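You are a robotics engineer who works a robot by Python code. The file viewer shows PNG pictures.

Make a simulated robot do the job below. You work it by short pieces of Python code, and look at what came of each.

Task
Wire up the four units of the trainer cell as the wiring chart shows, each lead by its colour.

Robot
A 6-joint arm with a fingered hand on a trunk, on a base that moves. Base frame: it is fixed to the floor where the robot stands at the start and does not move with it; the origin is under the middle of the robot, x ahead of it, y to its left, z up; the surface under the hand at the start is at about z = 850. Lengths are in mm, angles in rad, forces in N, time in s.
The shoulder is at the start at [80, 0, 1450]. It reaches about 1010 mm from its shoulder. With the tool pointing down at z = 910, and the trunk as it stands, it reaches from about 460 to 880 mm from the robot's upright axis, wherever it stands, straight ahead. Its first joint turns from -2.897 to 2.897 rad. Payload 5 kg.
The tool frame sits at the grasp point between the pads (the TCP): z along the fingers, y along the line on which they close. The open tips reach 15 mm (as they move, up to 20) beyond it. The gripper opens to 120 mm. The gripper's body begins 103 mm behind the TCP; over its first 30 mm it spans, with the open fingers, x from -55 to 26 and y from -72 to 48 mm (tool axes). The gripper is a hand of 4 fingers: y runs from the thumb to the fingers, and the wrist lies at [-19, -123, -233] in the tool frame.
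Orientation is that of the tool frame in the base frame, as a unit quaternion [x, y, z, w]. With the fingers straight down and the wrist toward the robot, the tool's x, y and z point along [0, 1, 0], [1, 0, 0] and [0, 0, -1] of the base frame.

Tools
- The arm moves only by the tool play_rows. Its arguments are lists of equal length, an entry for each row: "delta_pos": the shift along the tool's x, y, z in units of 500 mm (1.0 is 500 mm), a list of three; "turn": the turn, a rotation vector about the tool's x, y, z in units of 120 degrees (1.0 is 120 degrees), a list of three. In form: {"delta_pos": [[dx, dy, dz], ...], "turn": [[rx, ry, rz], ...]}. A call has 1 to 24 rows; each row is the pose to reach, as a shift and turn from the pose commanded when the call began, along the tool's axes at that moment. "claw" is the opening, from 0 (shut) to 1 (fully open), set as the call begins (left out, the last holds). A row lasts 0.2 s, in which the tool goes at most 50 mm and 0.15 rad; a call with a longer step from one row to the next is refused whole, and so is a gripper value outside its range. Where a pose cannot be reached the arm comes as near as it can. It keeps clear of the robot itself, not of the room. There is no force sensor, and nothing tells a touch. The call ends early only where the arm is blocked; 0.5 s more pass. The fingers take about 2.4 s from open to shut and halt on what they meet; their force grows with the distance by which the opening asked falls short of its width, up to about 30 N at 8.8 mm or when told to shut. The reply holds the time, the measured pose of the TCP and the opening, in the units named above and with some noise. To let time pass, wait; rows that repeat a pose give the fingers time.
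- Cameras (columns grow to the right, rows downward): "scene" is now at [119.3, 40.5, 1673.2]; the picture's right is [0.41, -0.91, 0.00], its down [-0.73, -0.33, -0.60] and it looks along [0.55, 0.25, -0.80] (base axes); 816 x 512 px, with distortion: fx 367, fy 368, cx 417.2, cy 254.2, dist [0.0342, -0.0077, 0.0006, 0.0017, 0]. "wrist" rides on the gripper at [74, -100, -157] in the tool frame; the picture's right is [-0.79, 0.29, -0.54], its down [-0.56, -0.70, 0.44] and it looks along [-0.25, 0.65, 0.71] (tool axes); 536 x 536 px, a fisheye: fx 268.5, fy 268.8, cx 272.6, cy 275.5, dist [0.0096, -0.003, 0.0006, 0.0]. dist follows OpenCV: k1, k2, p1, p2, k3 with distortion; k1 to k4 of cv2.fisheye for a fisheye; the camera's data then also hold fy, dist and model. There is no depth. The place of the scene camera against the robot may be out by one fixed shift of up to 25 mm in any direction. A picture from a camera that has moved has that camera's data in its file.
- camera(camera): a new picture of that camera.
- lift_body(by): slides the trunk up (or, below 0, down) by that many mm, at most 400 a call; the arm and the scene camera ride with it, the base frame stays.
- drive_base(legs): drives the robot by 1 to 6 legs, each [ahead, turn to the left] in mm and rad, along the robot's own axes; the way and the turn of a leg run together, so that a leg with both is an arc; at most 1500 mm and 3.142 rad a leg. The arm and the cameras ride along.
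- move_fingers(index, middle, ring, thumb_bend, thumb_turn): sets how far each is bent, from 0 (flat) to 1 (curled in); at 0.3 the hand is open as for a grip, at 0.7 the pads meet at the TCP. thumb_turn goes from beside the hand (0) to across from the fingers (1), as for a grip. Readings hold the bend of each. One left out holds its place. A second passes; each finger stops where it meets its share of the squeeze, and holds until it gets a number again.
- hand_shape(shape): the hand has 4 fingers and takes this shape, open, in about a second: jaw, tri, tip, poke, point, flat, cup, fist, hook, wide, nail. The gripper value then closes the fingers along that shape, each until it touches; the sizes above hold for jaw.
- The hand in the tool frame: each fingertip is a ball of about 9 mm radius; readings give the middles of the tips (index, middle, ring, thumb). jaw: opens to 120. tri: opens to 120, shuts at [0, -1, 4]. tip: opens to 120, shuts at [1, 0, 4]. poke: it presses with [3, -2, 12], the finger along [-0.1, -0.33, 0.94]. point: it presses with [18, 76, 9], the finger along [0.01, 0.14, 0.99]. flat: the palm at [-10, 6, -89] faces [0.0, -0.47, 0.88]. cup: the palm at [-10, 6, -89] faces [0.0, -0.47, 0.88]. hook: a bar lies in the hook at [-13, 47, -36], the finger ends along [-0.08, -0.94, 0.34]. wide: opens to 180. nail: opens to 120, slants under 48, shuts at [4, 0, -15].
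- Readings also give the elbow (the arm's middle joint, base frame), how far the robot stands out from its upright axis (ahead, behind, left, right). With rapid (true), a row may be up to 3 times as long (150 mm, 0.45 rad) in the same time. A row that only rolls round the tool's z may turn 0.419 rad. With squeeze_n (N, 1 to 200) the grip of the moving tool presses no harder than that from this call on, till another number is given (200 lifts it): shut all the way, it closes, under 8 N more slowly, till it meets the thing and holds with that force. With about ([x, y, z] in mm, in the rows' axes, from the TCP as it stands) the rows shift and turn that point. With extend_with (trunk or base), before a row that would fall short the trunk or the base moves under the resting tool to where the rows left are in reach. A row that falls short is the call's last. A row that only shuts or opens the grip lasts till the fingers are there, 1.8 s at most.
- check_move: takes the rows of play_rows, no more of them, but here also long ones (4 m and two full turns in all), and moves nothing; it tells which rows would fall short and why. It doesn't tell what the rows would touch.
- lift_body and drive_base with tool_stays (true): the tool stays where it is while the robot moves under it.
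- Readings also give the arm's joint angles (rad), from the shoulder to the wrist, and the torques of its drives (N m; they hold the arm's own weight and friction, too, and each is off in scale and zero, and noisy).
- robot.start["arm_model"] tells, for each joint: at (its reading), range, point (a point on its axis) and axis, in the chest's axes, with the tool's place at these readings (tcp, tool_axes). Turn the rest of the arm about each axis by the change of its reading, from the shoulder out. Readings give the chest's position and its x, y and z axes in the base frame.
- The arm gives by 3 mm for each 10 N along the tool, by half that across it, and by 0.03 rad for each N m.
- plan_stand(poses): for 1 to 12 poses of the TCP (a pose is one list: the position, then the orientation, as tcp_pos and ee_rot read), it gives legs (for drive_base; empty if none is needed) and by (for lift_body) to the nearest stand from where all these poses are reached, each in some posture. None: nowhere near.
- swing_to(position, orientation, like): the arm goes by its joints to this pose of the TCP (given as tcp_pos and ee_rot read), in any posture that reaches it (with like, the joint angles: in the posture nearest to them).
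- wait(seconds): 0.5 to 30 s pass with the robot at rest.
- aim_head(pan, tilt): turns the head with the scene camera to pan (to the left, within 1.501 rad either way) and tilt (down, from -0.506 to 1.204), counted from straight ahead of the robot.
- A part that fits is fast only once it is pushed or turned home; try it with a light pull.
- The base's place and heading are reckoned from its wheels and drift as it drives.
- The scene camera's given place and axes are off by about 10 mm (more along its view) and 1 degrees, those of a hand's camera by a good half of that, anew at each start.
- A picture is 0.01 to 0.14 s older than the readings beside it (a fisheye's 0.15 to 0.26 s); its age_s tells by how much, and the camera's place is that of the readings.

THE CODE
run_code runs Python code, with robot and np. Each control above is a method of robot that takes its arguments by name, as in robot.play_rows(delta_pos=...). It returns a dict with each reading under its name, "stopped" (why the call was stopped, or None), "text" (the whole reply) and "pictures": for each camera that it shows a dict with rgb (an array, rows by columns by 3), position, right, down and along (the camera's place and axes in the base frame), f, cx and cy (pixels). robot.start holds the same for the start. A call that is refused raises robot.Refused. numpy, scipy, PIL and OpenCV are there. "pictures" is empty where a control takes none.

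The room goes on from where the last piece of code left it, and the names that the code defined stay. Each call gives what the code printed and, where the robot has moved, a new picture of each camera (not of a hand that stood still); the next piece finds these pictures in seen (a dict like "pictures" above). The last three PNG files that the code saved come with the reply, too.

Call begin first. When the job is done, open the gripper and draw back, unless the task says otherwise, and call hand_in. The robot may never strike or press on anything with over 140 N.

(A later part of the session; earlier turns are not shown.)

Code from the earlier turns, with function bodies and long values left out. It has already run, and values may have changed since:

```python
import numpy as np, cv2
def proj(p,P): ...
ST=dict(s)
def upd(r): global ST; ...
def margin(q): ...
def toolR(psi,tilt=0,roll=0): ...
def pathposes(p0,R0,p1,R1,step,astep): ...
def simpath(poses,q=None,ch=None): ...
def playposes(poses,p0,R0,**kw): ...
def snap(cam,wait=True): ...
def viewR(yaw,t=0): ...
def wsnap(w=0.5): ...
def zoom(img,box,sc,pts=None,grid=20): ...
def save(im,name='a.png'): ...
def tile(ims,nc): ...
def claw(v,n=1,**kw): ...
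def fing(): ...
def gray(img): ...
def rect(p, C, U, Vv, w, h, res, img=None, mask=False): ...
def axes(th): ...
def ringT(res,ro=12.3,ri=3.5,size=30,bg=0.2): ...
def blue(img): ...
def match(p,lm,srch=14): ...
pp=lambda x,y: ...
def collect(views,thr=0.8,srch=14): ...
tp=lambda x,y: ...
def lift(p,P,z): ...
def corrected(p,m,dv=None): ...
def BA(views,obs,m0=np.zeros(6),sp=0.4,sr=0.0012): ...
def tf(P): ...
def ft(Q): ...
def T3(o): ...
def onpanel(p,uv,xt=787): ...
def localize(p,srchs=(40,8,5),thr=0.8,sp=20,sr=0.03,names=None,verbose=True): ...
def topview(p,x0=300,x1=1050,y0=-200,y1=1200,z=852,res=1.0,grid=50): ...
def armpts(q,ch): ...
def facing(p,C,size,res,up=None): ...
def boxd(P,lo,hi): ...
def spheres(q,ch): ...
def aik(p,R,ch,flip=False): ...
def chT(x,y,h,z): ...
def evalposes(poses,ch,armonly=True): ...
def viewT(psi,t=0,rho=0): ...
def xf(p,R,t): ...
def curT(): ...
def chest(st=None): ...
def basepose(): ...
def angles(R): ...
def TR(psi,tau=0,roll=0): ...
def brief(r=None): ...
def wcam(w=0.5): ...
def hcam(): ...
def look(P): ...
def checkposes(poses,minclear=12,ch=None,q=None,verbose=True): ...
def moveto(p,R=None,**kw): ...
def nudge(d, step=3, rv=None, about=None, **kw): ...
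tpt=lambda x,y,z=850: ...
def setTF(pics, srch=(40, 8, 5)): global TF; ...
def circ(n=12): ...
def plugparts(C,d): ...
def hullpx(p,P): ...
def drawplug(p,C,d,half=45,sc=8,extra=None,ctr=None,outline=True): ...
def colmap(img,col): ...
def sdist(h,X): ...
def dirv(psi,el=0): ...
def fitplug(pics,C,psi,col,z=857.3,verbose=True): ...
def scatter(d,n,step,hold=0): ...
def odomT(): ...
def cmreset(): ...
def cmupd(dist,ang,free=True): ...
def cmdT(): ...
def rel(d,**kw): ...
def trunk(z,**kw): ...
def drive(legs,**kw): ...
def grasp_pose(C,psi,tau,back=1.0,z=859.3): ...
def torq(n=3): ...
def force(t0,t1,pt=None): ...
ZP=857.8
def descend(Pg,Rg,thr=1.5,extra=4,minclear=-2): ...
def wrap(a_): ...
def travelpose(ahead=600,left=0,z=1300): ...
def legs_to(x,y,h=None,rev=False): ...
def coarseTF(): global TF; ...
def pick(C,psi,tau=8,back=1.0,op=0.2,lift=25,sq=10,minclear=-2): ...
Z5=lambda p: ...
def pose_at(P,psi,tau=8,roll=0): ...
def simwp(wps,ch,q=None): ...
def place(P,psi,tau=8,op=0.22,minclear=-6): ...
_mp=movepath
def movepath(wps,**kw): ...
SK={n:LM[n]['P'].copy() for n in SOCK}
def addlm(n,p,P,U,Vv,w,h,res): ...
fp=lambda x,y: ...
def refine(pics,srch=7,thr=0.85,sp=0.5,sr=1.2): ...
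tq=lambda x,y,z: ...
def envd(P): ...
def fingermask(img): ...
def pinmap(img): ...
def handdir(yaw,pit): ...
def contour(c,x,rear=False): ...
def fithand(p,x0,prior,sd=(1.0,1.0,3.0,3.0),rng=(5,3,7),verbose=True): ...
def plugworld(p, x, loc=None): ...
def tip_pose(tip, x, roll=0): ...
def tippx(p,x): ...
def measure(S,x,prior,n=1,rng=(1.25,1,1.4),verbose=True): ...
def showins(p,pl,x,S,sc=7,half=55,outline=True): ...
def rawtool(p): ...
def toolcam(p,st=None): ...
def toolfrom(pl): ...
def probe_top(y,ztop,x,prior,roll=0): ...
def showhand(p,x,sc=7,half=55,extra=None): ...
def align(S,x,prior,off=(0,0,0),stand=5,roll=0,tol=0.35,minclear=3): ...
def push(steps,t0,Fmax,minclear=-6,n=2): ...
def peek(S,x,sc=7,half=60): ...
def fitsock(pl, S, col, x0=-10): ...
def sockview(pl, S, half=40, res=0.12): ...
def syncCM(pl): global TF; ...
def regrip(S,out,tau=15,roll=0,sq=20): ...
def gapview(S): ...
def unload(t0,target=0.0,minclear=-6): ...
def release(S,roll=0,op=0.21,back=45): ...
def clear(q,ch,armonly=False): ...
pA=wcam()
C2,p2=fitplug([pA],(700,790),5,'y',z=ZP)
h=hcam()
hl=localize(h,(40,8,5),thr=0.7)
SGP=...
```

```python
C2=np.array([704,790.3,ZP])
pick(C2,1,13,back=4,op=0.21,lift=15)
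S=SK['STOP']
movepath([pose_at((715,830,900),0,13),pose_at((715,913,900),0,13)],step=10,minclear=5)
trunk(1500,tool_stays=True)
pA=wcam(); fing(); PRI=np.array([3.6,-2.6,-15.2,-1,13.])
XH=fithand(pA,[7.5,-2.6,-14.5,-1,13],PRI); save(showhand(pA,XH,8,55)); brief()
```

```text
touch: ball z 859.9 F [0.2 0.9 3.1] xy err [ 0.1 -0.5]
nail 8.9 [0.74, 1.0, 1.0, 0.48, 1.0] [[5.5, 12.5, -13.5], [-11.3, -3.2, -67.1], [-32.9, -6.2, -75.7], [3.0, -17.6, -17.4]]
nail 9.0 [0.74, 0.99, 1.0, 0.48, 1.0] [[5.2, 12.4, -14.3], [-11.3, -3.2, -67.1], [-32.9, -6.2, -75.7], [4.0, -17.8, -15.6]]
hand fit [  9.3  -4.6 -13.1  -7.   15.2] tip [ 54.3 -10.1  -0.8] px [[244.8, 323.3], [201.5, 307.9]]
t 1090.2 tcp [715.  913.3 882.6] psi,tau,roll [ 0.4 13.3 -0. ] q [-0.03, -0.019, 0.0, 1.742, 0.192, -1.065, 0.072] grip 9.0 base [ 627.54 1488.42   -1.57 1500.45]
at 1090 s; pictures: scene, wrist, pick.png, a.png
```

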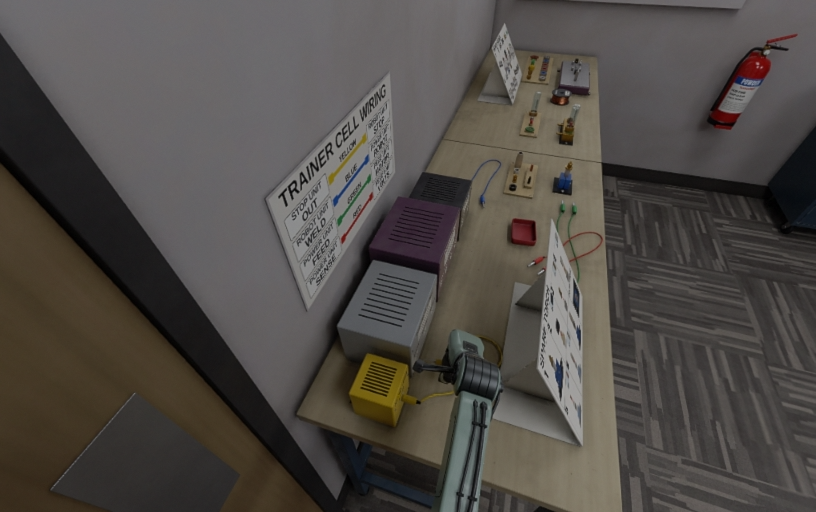

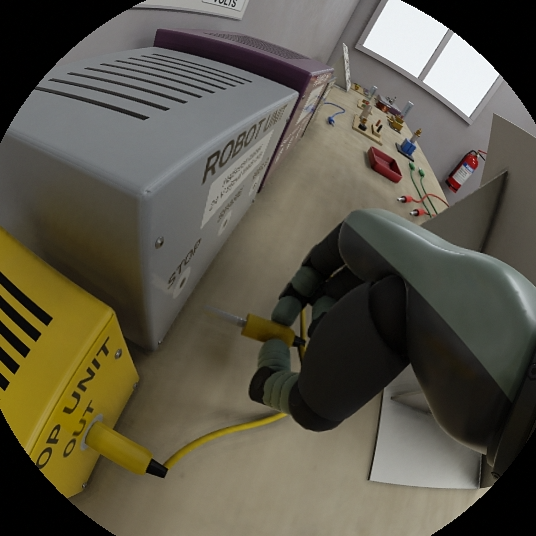

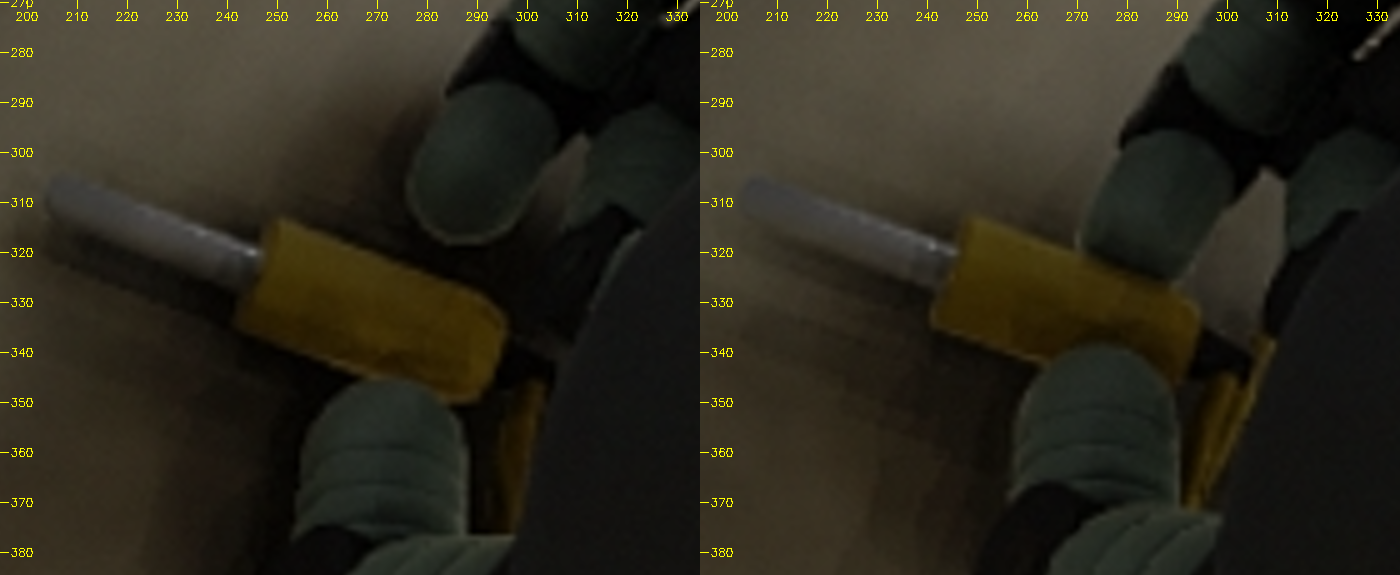

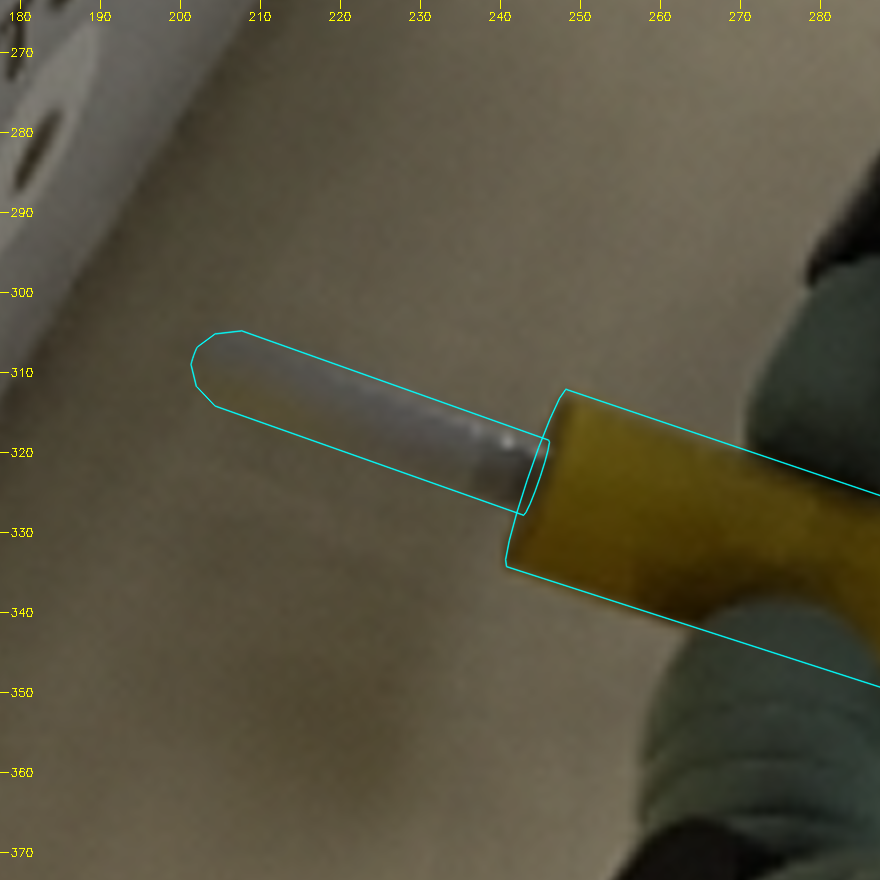

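```python
import inspect
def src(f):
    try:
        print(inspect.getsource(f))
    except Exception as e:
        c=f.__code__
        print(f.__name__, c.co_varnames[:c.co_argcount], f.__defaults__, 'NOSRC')
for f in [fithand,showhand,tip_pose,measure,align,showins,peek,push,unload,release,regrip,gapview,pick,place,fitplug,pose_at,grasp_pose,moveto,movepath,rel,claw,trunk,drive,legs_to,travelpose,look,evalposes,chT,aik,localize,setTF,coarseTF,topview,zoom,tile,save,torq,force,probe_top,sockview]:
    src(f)
brief()
print(XH,PRI,S)
```

```text
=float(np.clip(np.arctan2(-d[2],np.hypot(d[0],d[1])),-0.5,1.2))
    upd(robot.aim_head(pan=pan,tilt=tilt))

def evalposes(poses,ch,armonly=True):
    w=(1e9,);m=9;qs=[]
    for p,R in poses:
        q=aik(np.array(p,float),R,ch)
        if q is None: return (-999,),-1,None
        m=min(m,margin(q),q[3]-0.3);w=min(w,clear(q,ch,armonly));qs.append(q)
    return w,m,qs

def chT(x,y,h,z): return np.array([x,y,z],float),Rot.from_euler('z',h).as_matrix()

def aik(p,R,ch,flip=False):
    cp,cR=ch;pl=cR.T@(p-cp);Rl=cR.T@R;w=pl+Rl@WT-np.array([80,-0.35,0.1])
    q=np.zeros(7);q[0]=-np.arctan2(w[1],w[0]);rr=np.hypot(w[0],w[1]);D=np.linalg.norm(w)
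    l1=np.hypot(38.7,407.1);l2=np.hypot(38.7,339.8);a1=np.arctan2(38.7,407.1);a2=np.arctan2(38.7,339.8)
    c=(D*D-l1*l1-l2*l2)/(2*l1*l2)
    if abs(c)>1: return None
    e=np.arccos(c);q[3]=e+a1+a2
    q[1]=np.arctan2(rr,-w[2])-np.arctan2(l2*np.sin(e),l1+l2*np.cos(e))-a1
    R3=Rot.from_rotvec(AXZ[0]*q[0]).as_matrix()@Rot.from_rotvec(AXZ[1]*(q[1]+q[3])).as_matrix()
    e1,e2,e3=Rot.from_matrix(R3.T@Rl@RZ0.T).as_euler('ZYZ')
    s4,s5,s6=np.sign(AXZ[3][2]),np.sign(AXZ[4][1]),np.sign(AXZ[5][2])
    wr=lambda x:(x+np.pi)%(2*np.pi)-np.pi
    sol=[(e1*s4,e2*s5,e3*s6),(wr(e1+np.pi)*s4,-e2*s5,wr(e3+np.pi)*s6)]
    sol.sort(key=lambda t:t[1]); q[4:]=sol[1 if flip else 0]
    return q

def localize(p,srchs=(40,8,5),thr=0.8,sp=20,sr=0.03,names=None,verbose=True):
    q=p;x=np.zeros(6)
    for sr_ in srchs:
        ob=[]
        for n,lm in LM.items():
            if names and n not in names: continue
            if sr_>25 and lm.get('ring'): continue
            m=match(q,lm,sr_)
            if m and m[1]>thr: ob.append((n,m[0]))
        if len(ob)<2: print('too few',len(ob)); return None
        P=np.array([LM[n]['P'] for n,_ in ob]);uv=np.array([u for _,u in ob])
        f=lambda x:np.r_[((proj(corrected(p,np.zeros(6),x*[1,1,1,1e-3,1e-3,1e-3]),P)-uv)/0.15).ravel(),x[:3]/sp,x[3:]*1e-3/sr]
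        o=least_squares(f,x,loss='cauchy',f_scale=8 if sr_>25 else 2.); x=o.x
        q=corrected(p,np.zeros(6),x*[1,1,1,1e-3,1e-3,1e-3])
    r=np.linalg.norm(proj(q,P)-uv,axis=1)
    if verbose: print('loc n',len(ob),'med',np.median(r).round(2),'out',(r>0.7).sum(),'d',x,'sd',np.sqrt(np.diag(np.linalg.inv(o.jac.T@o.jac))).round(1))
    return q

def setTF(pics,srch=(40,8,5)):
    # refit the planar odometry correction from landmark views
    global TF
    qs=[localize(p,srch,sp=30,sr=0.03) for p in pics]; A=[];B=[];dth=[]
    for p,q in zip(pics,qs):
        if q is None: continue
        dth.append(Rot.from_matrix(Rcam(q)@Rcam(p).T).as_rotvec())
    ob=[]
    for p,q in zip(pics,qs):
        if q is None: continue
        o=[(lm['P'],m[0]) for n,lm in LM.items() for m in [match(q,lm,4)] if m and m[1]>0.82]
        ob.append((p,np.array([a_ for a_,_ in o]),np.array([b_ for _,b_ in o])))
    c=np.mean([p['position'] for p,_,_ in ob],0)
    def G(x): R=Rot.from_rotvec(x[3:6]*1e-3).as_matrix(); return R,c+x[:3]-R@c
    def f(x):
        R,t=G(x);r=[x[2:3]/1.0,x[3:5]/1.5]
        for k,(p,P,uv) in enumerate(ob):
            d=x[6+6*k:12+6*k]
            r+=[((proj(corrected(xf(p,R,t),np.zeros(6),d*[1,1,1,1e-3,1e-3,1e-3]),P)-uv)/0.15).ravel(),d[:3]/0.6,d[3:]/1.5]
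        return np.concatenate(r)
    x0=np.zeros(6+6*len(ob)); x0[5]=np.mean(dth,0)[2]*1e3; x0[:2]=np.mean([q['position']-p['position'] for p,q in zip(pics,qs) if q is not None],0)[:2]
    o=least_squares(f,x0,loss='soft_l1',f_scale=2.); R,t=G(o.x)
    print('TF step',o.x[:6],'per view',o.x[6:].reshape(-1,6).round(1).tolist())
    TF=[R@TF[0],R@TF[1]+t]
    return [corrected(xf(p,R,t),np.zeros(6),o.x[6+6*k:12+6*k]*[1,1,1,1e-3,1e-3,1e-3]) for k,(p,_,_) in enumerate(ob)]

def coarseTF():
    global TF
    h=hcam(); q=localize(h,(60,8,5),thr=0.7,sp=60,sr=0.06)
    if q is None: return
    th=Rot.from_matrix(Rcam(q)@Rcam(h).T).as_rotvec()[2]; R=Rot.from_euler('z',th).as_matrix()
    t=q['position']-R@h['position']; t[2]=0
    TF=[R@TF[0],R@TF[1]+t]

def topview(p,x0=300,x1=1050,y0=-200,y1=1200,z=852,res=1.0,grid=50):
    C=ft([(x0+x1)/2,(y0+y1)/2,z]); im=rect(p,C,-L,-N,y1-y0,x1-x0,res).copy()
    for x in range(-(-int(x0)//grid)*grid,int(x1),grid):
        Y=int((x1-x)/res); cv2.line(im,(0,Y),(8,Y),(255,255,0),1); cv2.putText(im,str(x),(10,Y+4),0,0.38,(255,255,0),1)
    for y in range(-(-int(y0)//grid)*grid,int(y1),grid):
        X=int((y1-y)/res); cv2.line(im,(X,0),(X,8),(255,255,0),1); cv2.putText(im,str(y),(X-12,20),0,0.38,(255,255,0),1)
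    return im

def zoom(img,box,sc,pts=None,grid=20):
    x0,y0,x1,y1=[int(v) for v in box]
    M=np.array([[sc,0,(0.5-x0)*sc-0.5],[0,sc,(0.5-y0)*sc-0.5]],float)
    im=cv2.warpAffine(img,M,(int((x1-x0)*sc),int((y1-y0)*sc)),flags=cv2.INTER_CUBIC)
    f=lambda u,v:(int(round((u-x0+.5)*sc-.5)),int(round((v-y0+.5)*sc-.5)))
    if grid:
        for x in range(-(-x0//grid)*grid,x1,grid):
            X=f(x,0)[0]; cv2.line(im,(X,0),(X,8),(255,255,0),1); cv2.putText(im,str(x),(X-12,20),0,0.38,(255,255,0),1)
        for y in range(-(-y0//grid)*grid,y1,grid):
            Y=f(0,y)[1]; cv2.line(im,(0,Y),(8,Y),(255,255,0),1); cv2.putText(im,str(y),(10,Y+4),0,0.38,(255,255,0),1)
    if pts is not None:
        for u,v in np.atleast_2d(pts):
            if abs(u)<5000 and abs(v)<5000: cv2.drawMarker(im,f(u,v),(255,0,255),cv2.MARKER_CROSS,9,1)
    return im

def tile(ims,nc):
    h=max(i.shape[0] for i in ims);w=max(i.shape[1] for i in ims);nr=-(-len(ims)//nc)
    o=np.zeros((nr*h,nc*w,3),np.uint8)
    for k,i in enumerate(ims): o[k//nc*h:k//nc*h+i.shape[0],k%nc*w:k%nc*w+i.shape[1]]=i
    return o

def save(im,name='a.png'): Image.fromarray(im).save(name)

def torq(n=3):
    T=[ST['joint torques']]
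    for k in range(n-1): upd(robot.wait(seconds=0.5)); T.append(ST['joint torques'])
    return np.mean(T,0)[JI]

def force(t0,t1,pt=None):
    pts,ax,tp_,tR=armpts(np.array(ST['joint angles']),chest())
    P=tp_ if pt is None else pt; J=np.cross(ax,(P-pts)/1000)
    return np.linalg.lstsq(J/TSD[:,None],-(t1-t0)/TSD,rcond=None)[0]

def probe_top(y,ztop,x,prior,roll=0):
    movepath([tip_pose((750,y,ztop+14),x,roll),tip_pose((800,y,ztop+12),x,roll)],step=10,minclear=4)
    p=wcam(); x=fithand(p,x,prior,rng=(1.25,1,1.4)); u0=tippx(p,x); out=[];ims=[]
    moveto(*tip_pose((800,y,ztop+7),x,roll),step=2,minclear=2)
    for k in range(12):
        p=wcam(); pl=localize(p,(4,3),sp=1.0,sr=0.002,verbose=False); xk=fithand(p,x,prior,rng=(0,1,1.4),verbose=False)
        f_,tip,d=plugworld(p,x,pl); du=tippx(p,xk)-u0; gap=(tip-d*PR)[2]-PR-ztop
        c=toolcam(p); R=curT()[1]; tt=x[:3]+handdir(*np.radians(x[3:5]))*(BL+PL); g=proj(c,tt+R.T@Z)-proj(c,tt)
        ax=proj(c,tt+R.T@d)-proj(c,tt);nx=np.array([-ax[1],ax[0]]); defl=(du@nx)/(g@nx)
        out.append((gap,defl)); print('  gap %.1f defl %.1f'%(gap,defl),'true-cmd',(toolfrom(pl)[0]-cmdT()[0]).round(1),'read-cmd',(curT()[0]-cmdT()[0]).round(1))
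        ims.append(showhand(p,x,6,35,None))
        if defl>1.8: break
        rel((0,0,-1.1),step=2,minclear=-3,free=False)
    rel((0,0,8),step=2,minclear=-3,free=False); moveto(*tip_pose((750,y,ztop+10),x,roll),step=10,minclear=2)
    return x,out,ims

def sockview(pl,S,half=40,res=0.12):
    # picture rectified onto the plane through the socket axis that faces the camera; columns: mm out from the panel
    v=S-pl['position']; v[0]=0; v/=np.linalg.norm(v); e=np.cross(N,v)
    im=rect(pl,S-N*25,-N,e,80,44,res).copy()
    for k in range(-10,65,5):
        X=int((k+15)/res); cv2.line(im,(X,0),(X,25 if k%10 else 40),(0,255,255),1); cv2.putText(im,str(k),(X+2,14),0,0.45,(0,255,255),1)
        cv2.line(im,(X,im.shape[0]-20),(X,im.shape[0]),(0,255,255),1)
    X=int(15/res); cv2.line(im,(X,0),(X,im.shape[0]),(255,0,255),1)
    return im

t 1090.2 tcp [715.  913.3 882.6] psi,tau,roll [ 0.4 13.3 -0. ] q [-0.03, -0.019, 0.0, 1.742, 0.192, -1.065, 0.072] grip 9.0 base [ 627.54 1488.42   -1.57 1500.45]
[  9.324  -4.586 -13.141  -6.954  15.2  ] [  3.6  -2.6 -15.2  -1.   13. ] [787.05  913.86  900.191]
at 1090 s; pictures: none, as the robot has not moved
```

```python
PRI=[3.6,-2.6,-15.2,-7,13]
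p=wcam(); XH=fithand(p,XH,PRI,rng=(2.5,2,2.8))
moveto(*tip_pose(S-[20,0,0],XH),step=8,minclear=3)
p,pl,XH,tip=measure(S,XH,PRI)
brief()
save(tile([showins(p,pl,XH,S),showins(p,pl,XH,S,outline=False)],2))
```

```text
hand fit [  9.8  -4.3 -13.   -4.6  12.4] tip [55.6 -8.  -2.9] px [[244.3, 321.1], [202.9, 303.5]]
loc n 9 med 0.13 out 0 d [-0.116  0.893  0.667  0.698 -0.006  0.97 ] sd [0.1 0.1 0.1 0.8 0.8 0.5]
hand fit [ 10.1  -4.5 -13.1  -6.4  12.7] tip [55.7 -9.7 -2.8] px [[243.9, 322.0], [201.4, 305.4]]
  tip-socket [-19.7  -0.8   1. ] front [-49.7  -1.5   1.1] dir deg [ 1.4 -0.4]
t 1092.1 tcp [713.  908.7 885.7] psi,tau,roll [-4.9 12.4  0.1] q [-0.068, -0.021, 0.0, 1.758, 0.086, -1.066, 0.216] grip 9.0 base [ 627.44 1488.44   -1.57 1500.45]
at 1092 s; pictures: scene, wrist, a.png
```

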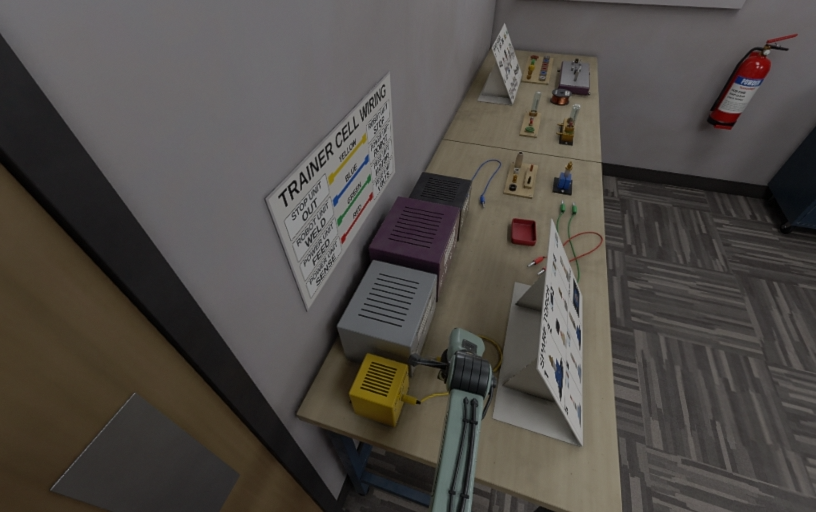

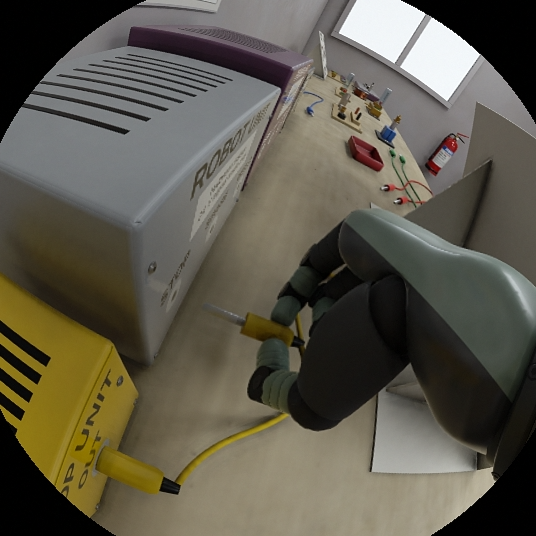

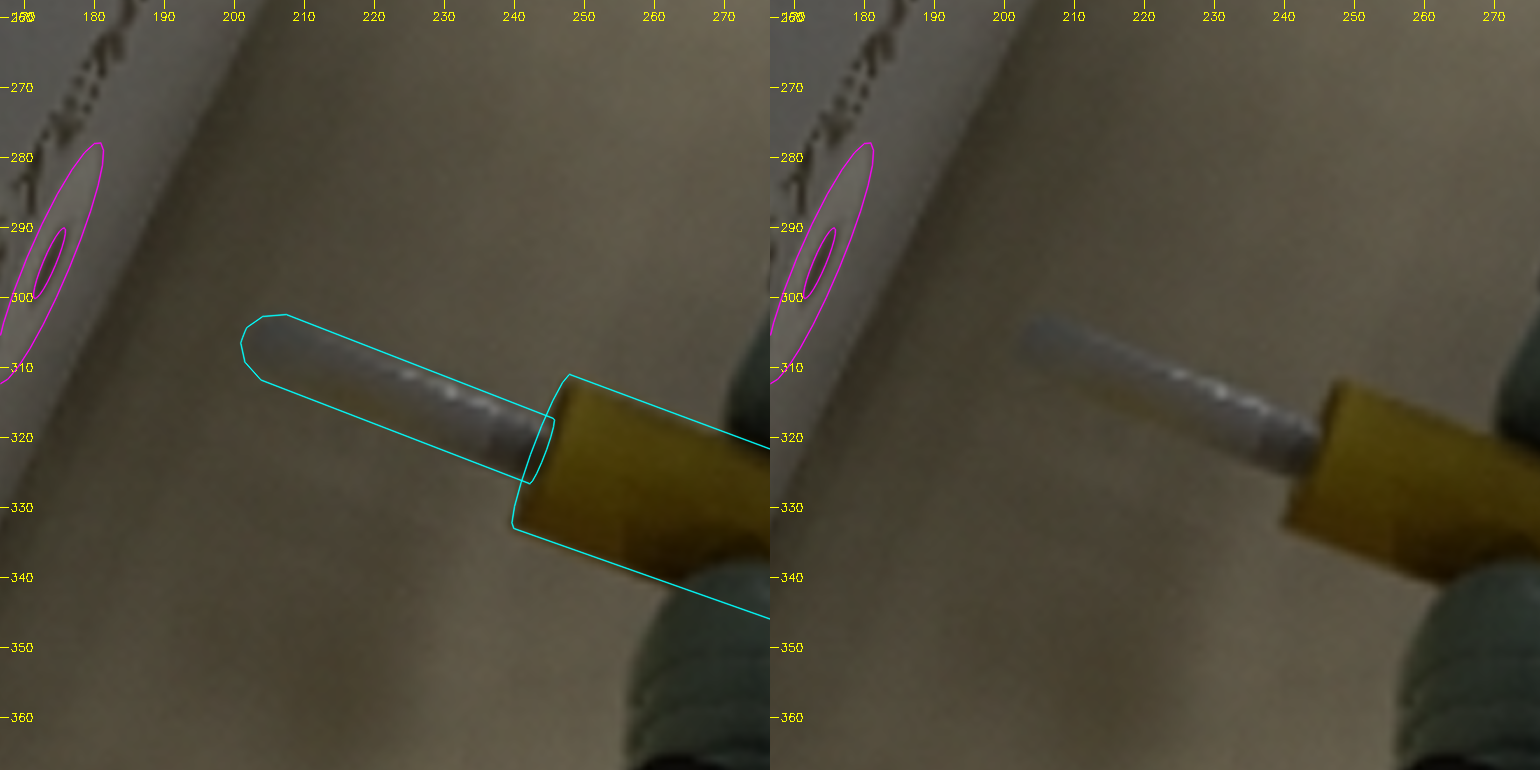

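```python
moveto(*tip_pose(S-[10,0,0],XH),step=4,minclear=3,free=False)
p,pl,XH,tip=align(S,XH,PRI,(0,-0.5,-0.6))
print(XH)
im=showins(p,pl,XH,S,outline=False); im=np.clip(im*1.6,0,255).astype(np.uint8)
save(tile([showins(p,pl,XH,S),im],2))
```

```text
loc n 5 med 0.19 out 0 d [ 0.108  0.768 -0.687  0.85  -0.356 -0.082] sd [0.1 0.1 0.1 0.9 1.2 0.8]
hand fit [  9.9  -4.7 -13.1  -6.2  12.6] tip [55.5 -9.6 -2.8] px [[244.1, 322.2], [201.6, 305.4]]
  tip-socket [-10.1  -0.6  -0.2] front [-40.1  -0.5  -0.1] dir deg [-0.2 -0.3]
  tip-socket [-4.5 -0.7  0.5] front [-34.5  -0.5   0.5] dir deg [-0.4 -0.1]
  tip-socket [-5.4  1.4  1.8] front [-35.4   1.5   1.9] dir deg [-0.2 -0.2]
  tip-socket [-5.7  0.3 -0.1] front [-35.7   0.4   0. ] dir deg [-0.2 -0.3]
[  9.91   -4.68  -13.053  -6.194  12.572]
at 1097 s; pictures: scene, wrist, a.png
```

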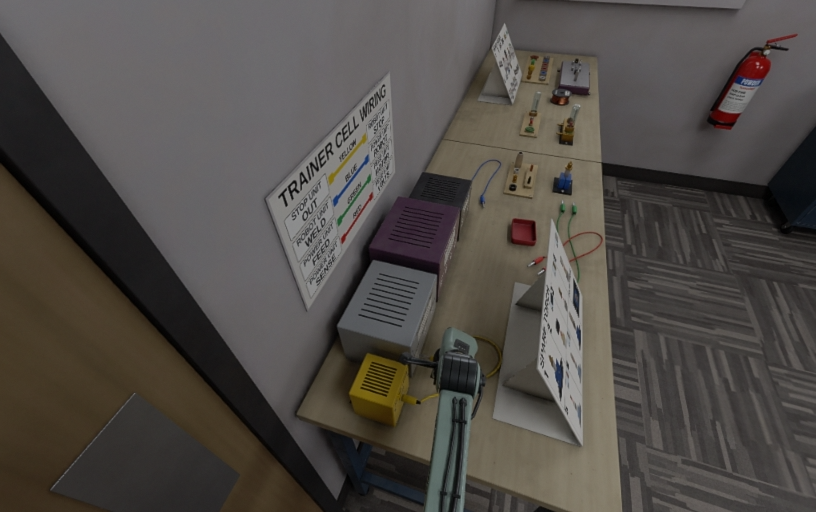

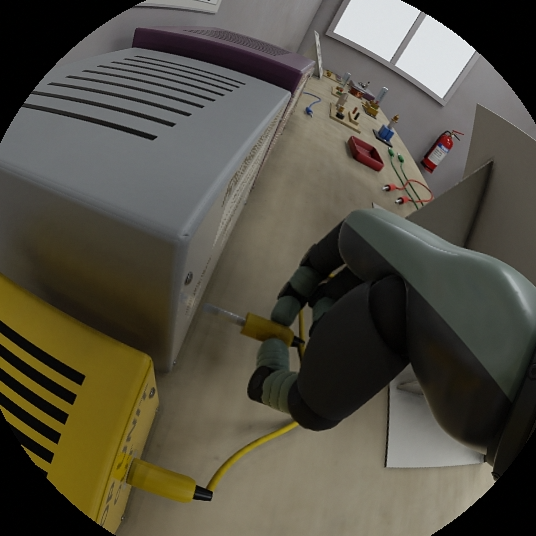

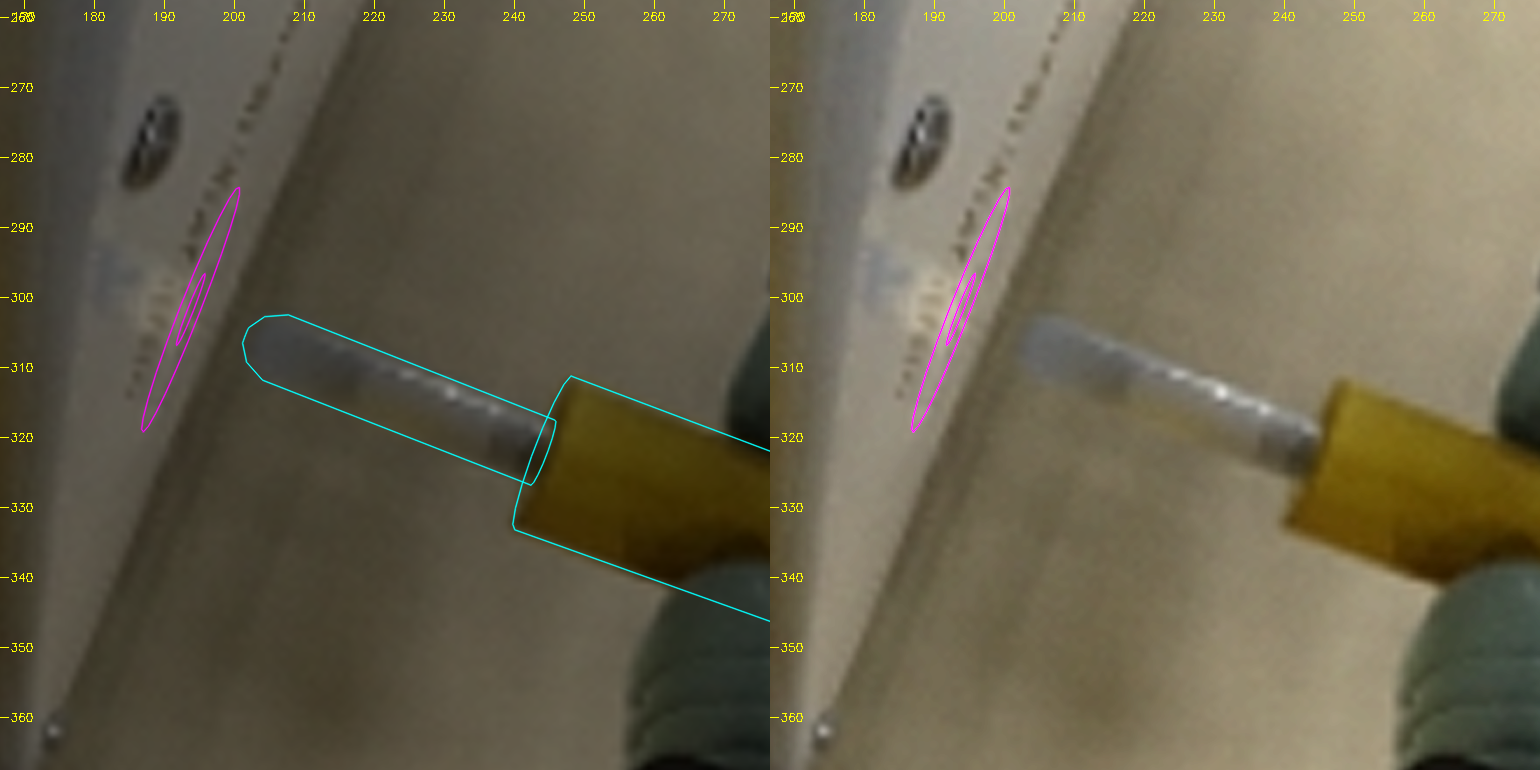

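```python
def avgalign(S,x,prior,off=(0,-0.5,-0.6),stand=4,n=4):
    E=[]
    for k in range(n):
        p,pl,x,tip=measure(S,x,prior,verbose=False); E.append(tip-S)
    e=-np.array([stand,0,0])-(np.median(E,0)+np.array(off)); print('corr',e.round(1))
    rel(e,step=2,minclear=0,free=False); return x
XH=avgalign(S,XH,PRI)
t0=torq(5)
ok=push([3,2,2,2,2],t0,3.5)
save(peek(S,XH))
```

```text
tip-socket [-4.8  0.7  0.6] front [-34.8   0.6   0.9] dir deg [ 0.1 -0.5]
  tip-socket [-4.8  0.6  0.7] front [-34.8   0.7   0.8] dir deg [-0.2 -0.3]
  tip-socket [-4.8  0.5  0.8] front [-34.8   0.6   0.9] dir deg [-0.3 -0.2]
  tip-socket [-4.8  0.6  0.7] front [-34.8   0.7   0.9] dir deg [-0.  -0.4]
corr [ 0.8 -0.1 -0.1]
  cmd x 732.1 read [732.5 912.8 884.9] F [ 0.2 -0.2 -0.4] 8.9
  cmd x 734.1 read [734.4 911.4 884.4] F [-0.1 -0.1 -0.2] 8.9
  cmd x 736.1 read [735.9 912.8 886. ] F [ 0.1 -0.1  0. ] 8.3
  cmd x 738.1 read [737.5 913.5 885.4] F [ 0.3 -0.4 -0.2] 8.3
  cmd x 740.1 read [739.1 913.2 886.1] F [ 0.1 -0.4 -0.8] 8.3
loc n 3 med 0.03 out 0 d [ 0.376 -1.01  -0.378  0.142  0.178  0.923] sd [0.2 0.3 0.3 1.2 1.3 0.8]
  model front [-23.8   0.7   0.7] tool [739.  910.7 886. ]
at 1109 s; pictures: scene, wrist, a.png
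```

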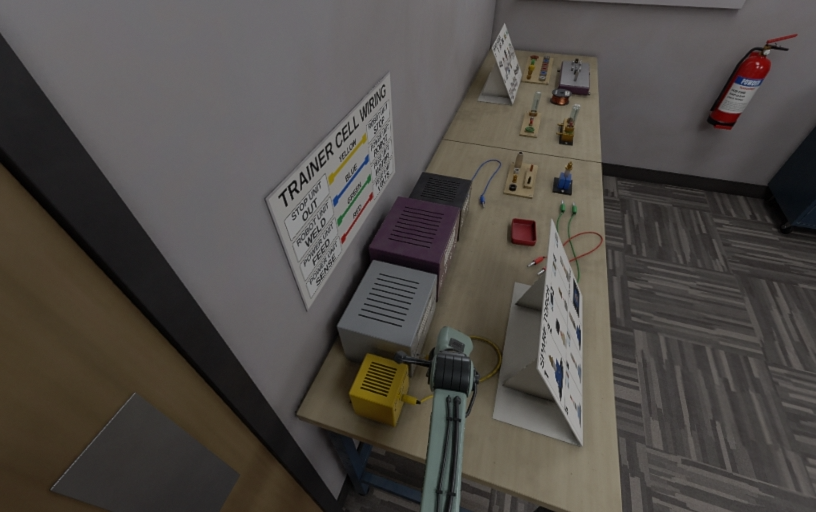

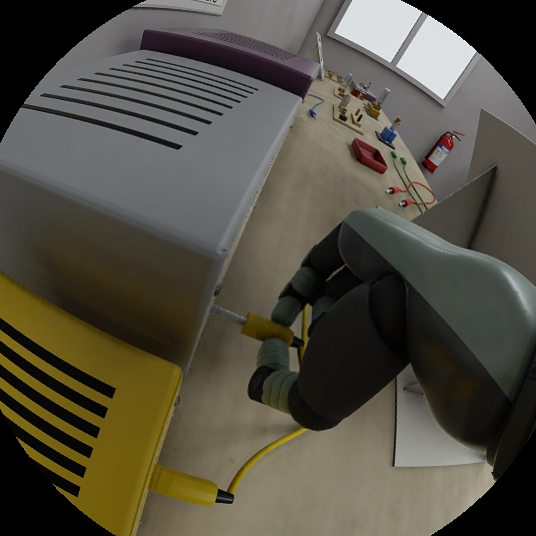

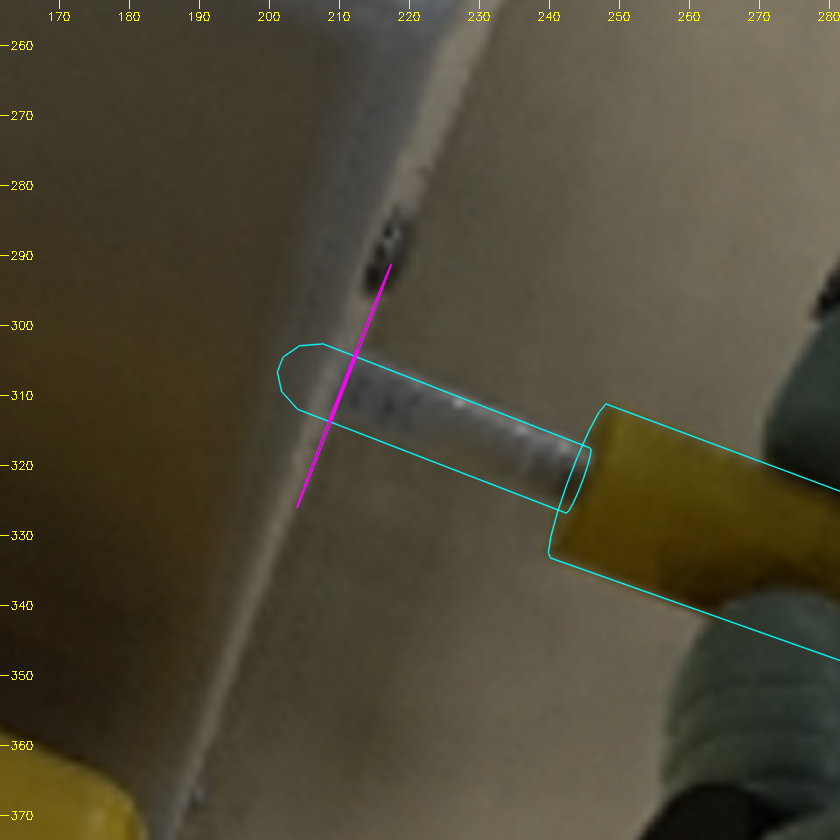

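```python
ok=push([3,3],t0,5)
claw(0,n=2,squeeze_n=20); upd(robot.wait(seconds=0.5))
ok=push([3,3,3,3,2,2,2,2,2,2,1.5,1.5,1.5],t0,12.5)
save(peek(S,XH))
```

```text
cmd x 743.1 read [743.1 912.1 885.7] F [ 0.   0.3 -0. ] 8.3
  cmd x 746.1 read [744.6 912.6 886.2] F [-1.7 -0.3 -0.1] 9.0
  cmd x 749.1 read [747.7 912.8 885.8] F [-2.6 -0.2 -0.1] 8.8
  cmd x 752.1 read [750.9 912.5 886.3] F [-3.1  0.1  0.9] 8.8
  cmd x 755.1 read [753.6 913.5 885.9] F [-4.5 -0.6 -0.1] 8.8
  cmd x 758.1 read [753.8 912.3 885.4] F [-8.1 -0.9  0. ] 8.9
  cmd x 760.1 read [755.2 913.2 885.8] F [-10.2  -0.1   1.5] 8.9
  cmd x 762.1 read [757.4 912.9 886.8] F [-7.5 -0.6 -0.3] 8.9
  cmd x 764.1 read [759.2 913.5 885. ] F [-7.9 -0.3  0.3] 8.9
  cmd x 766.1 read [761.9 913.  887.2] F [-7.8 -0.   0.2] 8.9
  cmd x 768.1 read [764.1 913.6 885.2] F [-8.2 -0.   0.8] 8.9
  cmd x 770.1 read [766.6 911.9 886.8] F [-9.2 -0.1  1.9] 8.8
  cmd x 771.6 read [766.8 912.  887.1] F [-10.4  -0.6   0.4] 8.8
  cmd x 773.1 read [767.1 911.8 886.9] F [-12.8  -0.3   1.3] 8.7
loc n 4 med 0.2 out 1 d [-0.098 -0.452 -0.111  0.507 -2.401 -2.074] sd [0.2 0.4 0.3 1.3 1.3 0.9]
  model front [2.4 0.7 0.6] tool [765.2 910.8 885.8]
at 1128 s; pictures: scene, wrist, a.png
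```

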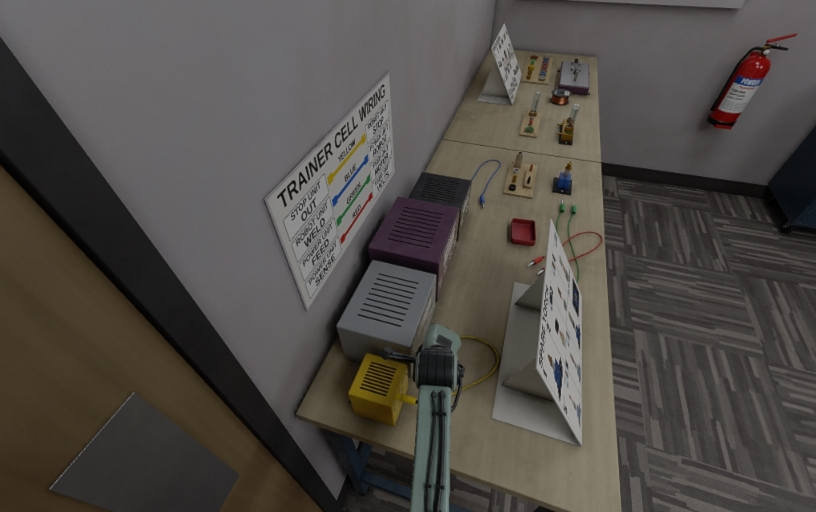

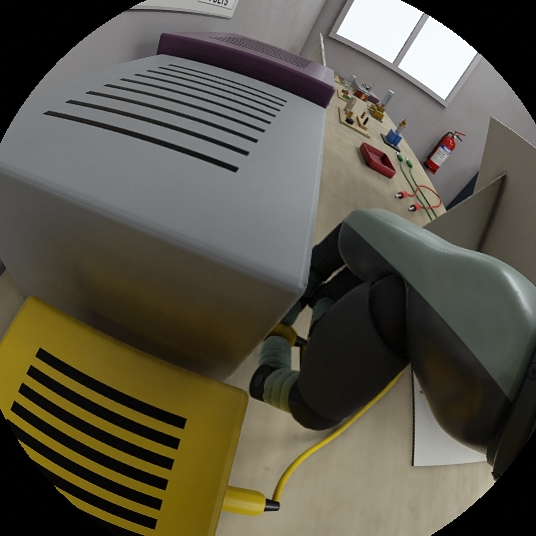

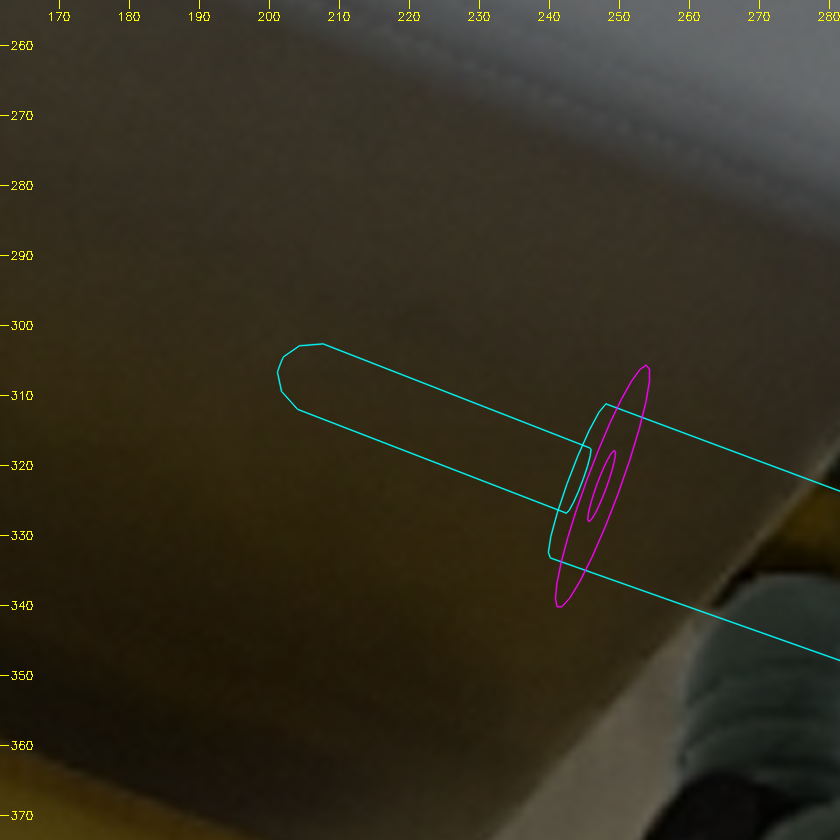

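```python
unload(t0,3.0); print(curT()[0]); rel((1,0,0),step=1.5,minclear=-6,free=False)
release(S)
save(gapview(S))
```

```text
unloaded to [ 2.9 -0.7 -0.1]
[762.865 912.491 886.074]
  tool [713.5 911.4 918.6] cmd [713.7 912.4 917.5]
at 1146 s; pictures: scene, wrist, a.png
```

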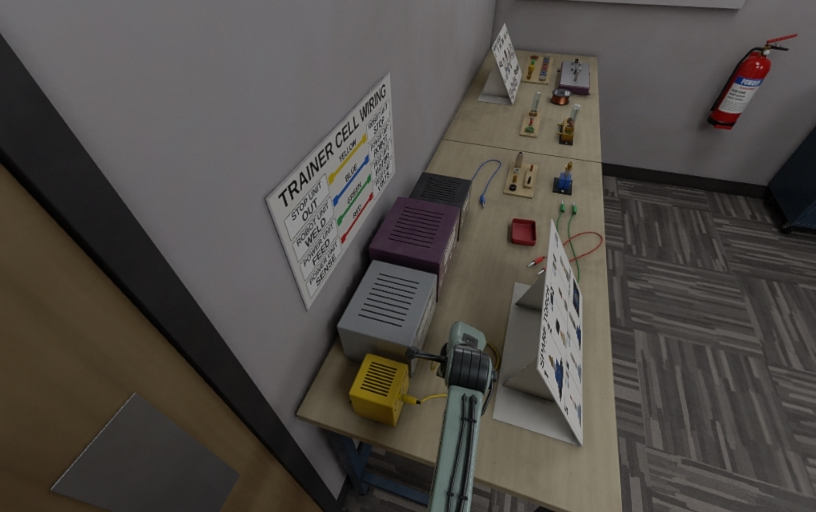

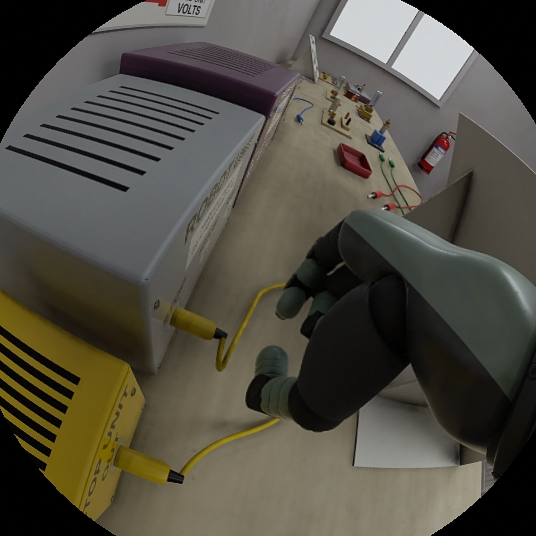

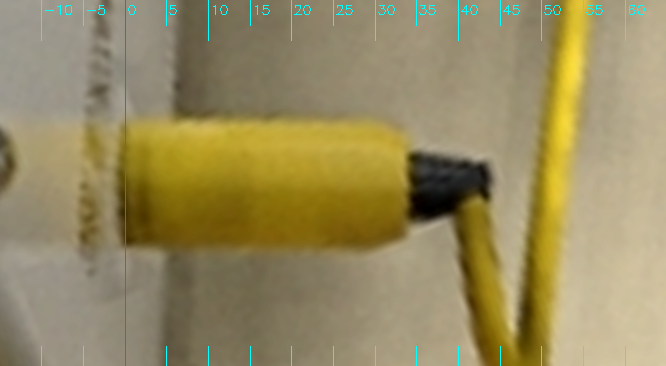

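```python
moveto(np.array([700,880,1030.]),TR(0,8,0),step=25,minclear=5)
w=wcam(); pl=localize(w,(4,3),sp=1.0,sr=0.002) or w
h=hcam()
save(tile([topview(pl,560,800,560,1100,852,0.7),topview(h,560,800,560,1100,852,0.7)],1))
brief()
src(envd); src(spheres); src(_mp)
```

```text
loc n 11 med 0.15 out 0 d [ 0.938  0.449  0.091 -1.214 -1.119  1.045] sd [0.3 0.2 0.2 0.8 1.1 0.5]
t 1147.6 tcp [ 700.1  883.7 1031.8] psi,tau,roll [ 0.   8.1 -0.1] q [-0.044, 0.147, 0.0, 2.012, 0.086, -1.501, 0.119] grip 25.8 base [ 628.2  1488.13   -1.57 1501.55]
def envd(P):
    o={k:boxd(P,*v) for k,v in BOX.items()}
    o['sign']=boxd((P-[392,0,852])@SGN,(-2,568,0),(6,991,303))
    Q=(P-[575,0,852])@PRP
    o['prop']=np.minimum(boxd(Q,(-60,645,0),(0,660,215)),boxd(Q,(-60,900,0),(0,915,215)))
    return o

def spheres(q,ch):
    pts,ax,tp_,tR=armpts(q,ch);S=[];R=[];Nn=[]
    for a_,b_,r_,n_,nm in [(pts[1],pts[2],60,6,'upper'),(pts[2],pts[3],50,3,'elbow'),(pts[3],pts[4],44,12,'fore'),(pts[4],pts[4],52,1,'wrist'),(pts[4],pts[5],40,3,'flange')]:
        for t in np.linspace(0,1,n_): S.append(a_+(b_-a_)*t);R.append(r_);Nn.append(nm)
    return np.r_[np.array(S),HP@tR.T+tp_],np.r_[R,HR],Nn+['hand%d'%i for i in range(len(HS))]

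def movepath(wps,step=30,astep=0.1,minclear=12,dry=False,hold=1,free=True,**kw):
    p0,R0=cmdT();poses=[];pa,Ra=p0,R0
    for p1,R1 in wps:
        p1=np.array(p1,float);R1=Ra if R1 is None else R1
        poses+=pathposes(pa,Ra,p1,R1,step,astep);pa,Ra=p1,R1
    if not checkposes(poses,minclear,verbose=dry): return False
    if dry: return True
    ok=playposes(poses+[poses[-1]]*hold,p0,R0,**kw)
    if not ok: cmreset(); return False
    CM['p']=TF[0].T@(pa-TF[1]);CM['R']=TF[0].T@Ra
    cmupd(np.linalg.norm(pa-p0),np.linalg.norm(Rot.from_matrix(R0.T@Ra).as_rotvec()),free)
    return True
at 1148 s; pictures: scene, wrist, a.png
```

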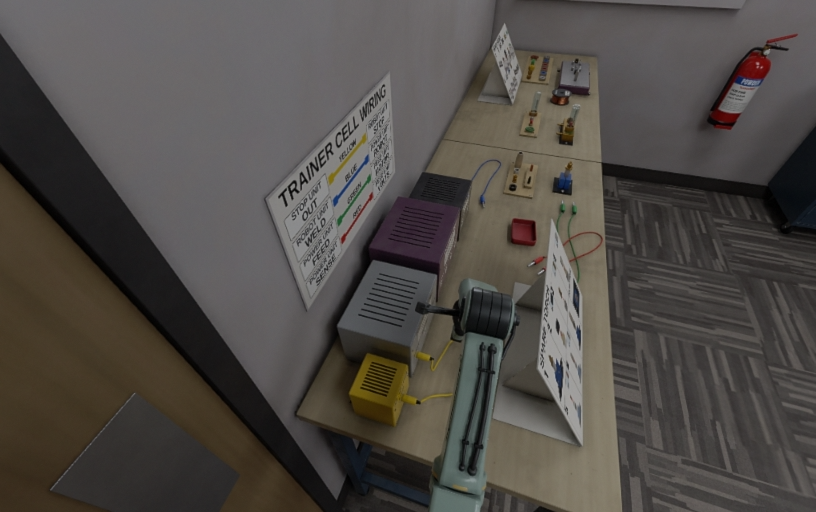

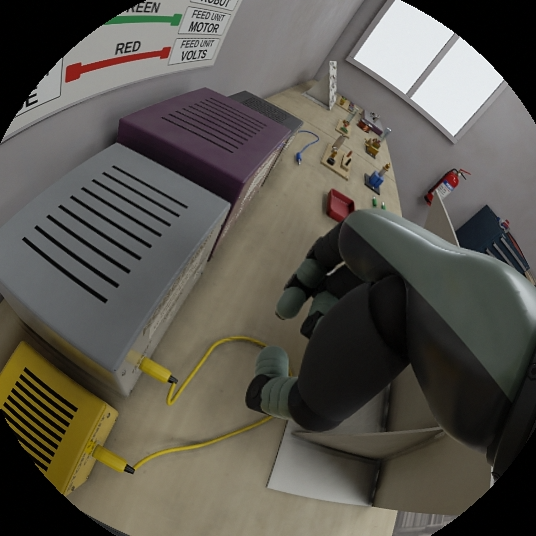

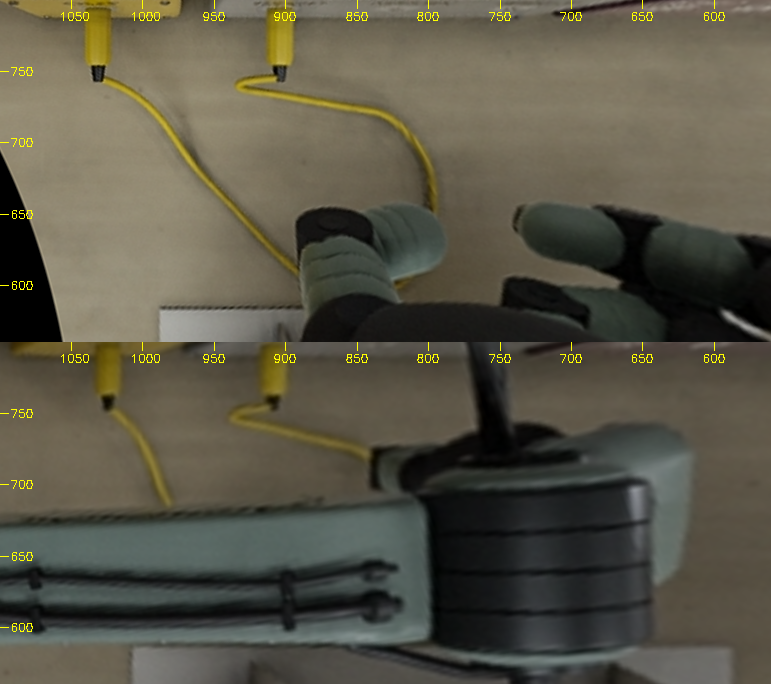

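```python
moveto(np.array([690,880,1270.]),TR(0,5,-20),step=30,minclear=8)
trunk(1555,tool_stays=True)
moveto(*travelpose(600,0,1270),step=30,minclear=8)
brief()
drive([[0,np.radians(10)],[-190,0]])
brief()
drive([[0,wrap(np.radians(182)-basepose()[2])]])
brief()
upd(robot.aim_head(pan=0.0,tilt=0.9))
```

```text
t 1153.3 tcp [ 629.2  888.9 1269.4] psi,tau,roll [  0.8   4.9 -19.9] q [0.127, 0.229, 0.0, 2.409, 0.185, -1.648, -0.007] grip 25.8 base [ 627.93 1487.99   -1.57 1552.75]
t 1157.8 tcp [ 704.7 1082.6 1271.9] psi,tau,roll [ 10.9   4.9 -20. ] q [0.127, 0.23, 0.0, 2.409, 0.183, -1.651, -0.007] grip 25.8 base [ 595.7  1672.91   -1.39 1554.26]
t 1164.5 tcp [  -4.9 1668.7 1271.8] psi,tau,roll [-89.1   4.9 -20.1] q [0.127, 0.23, 0.0, 2.409, 0.183, -1.649, -0.007] grip 25.8 base [ 595.94 1673.18   -3.13 1554.26]
at 1166 s; pictures: scene, wrist
```

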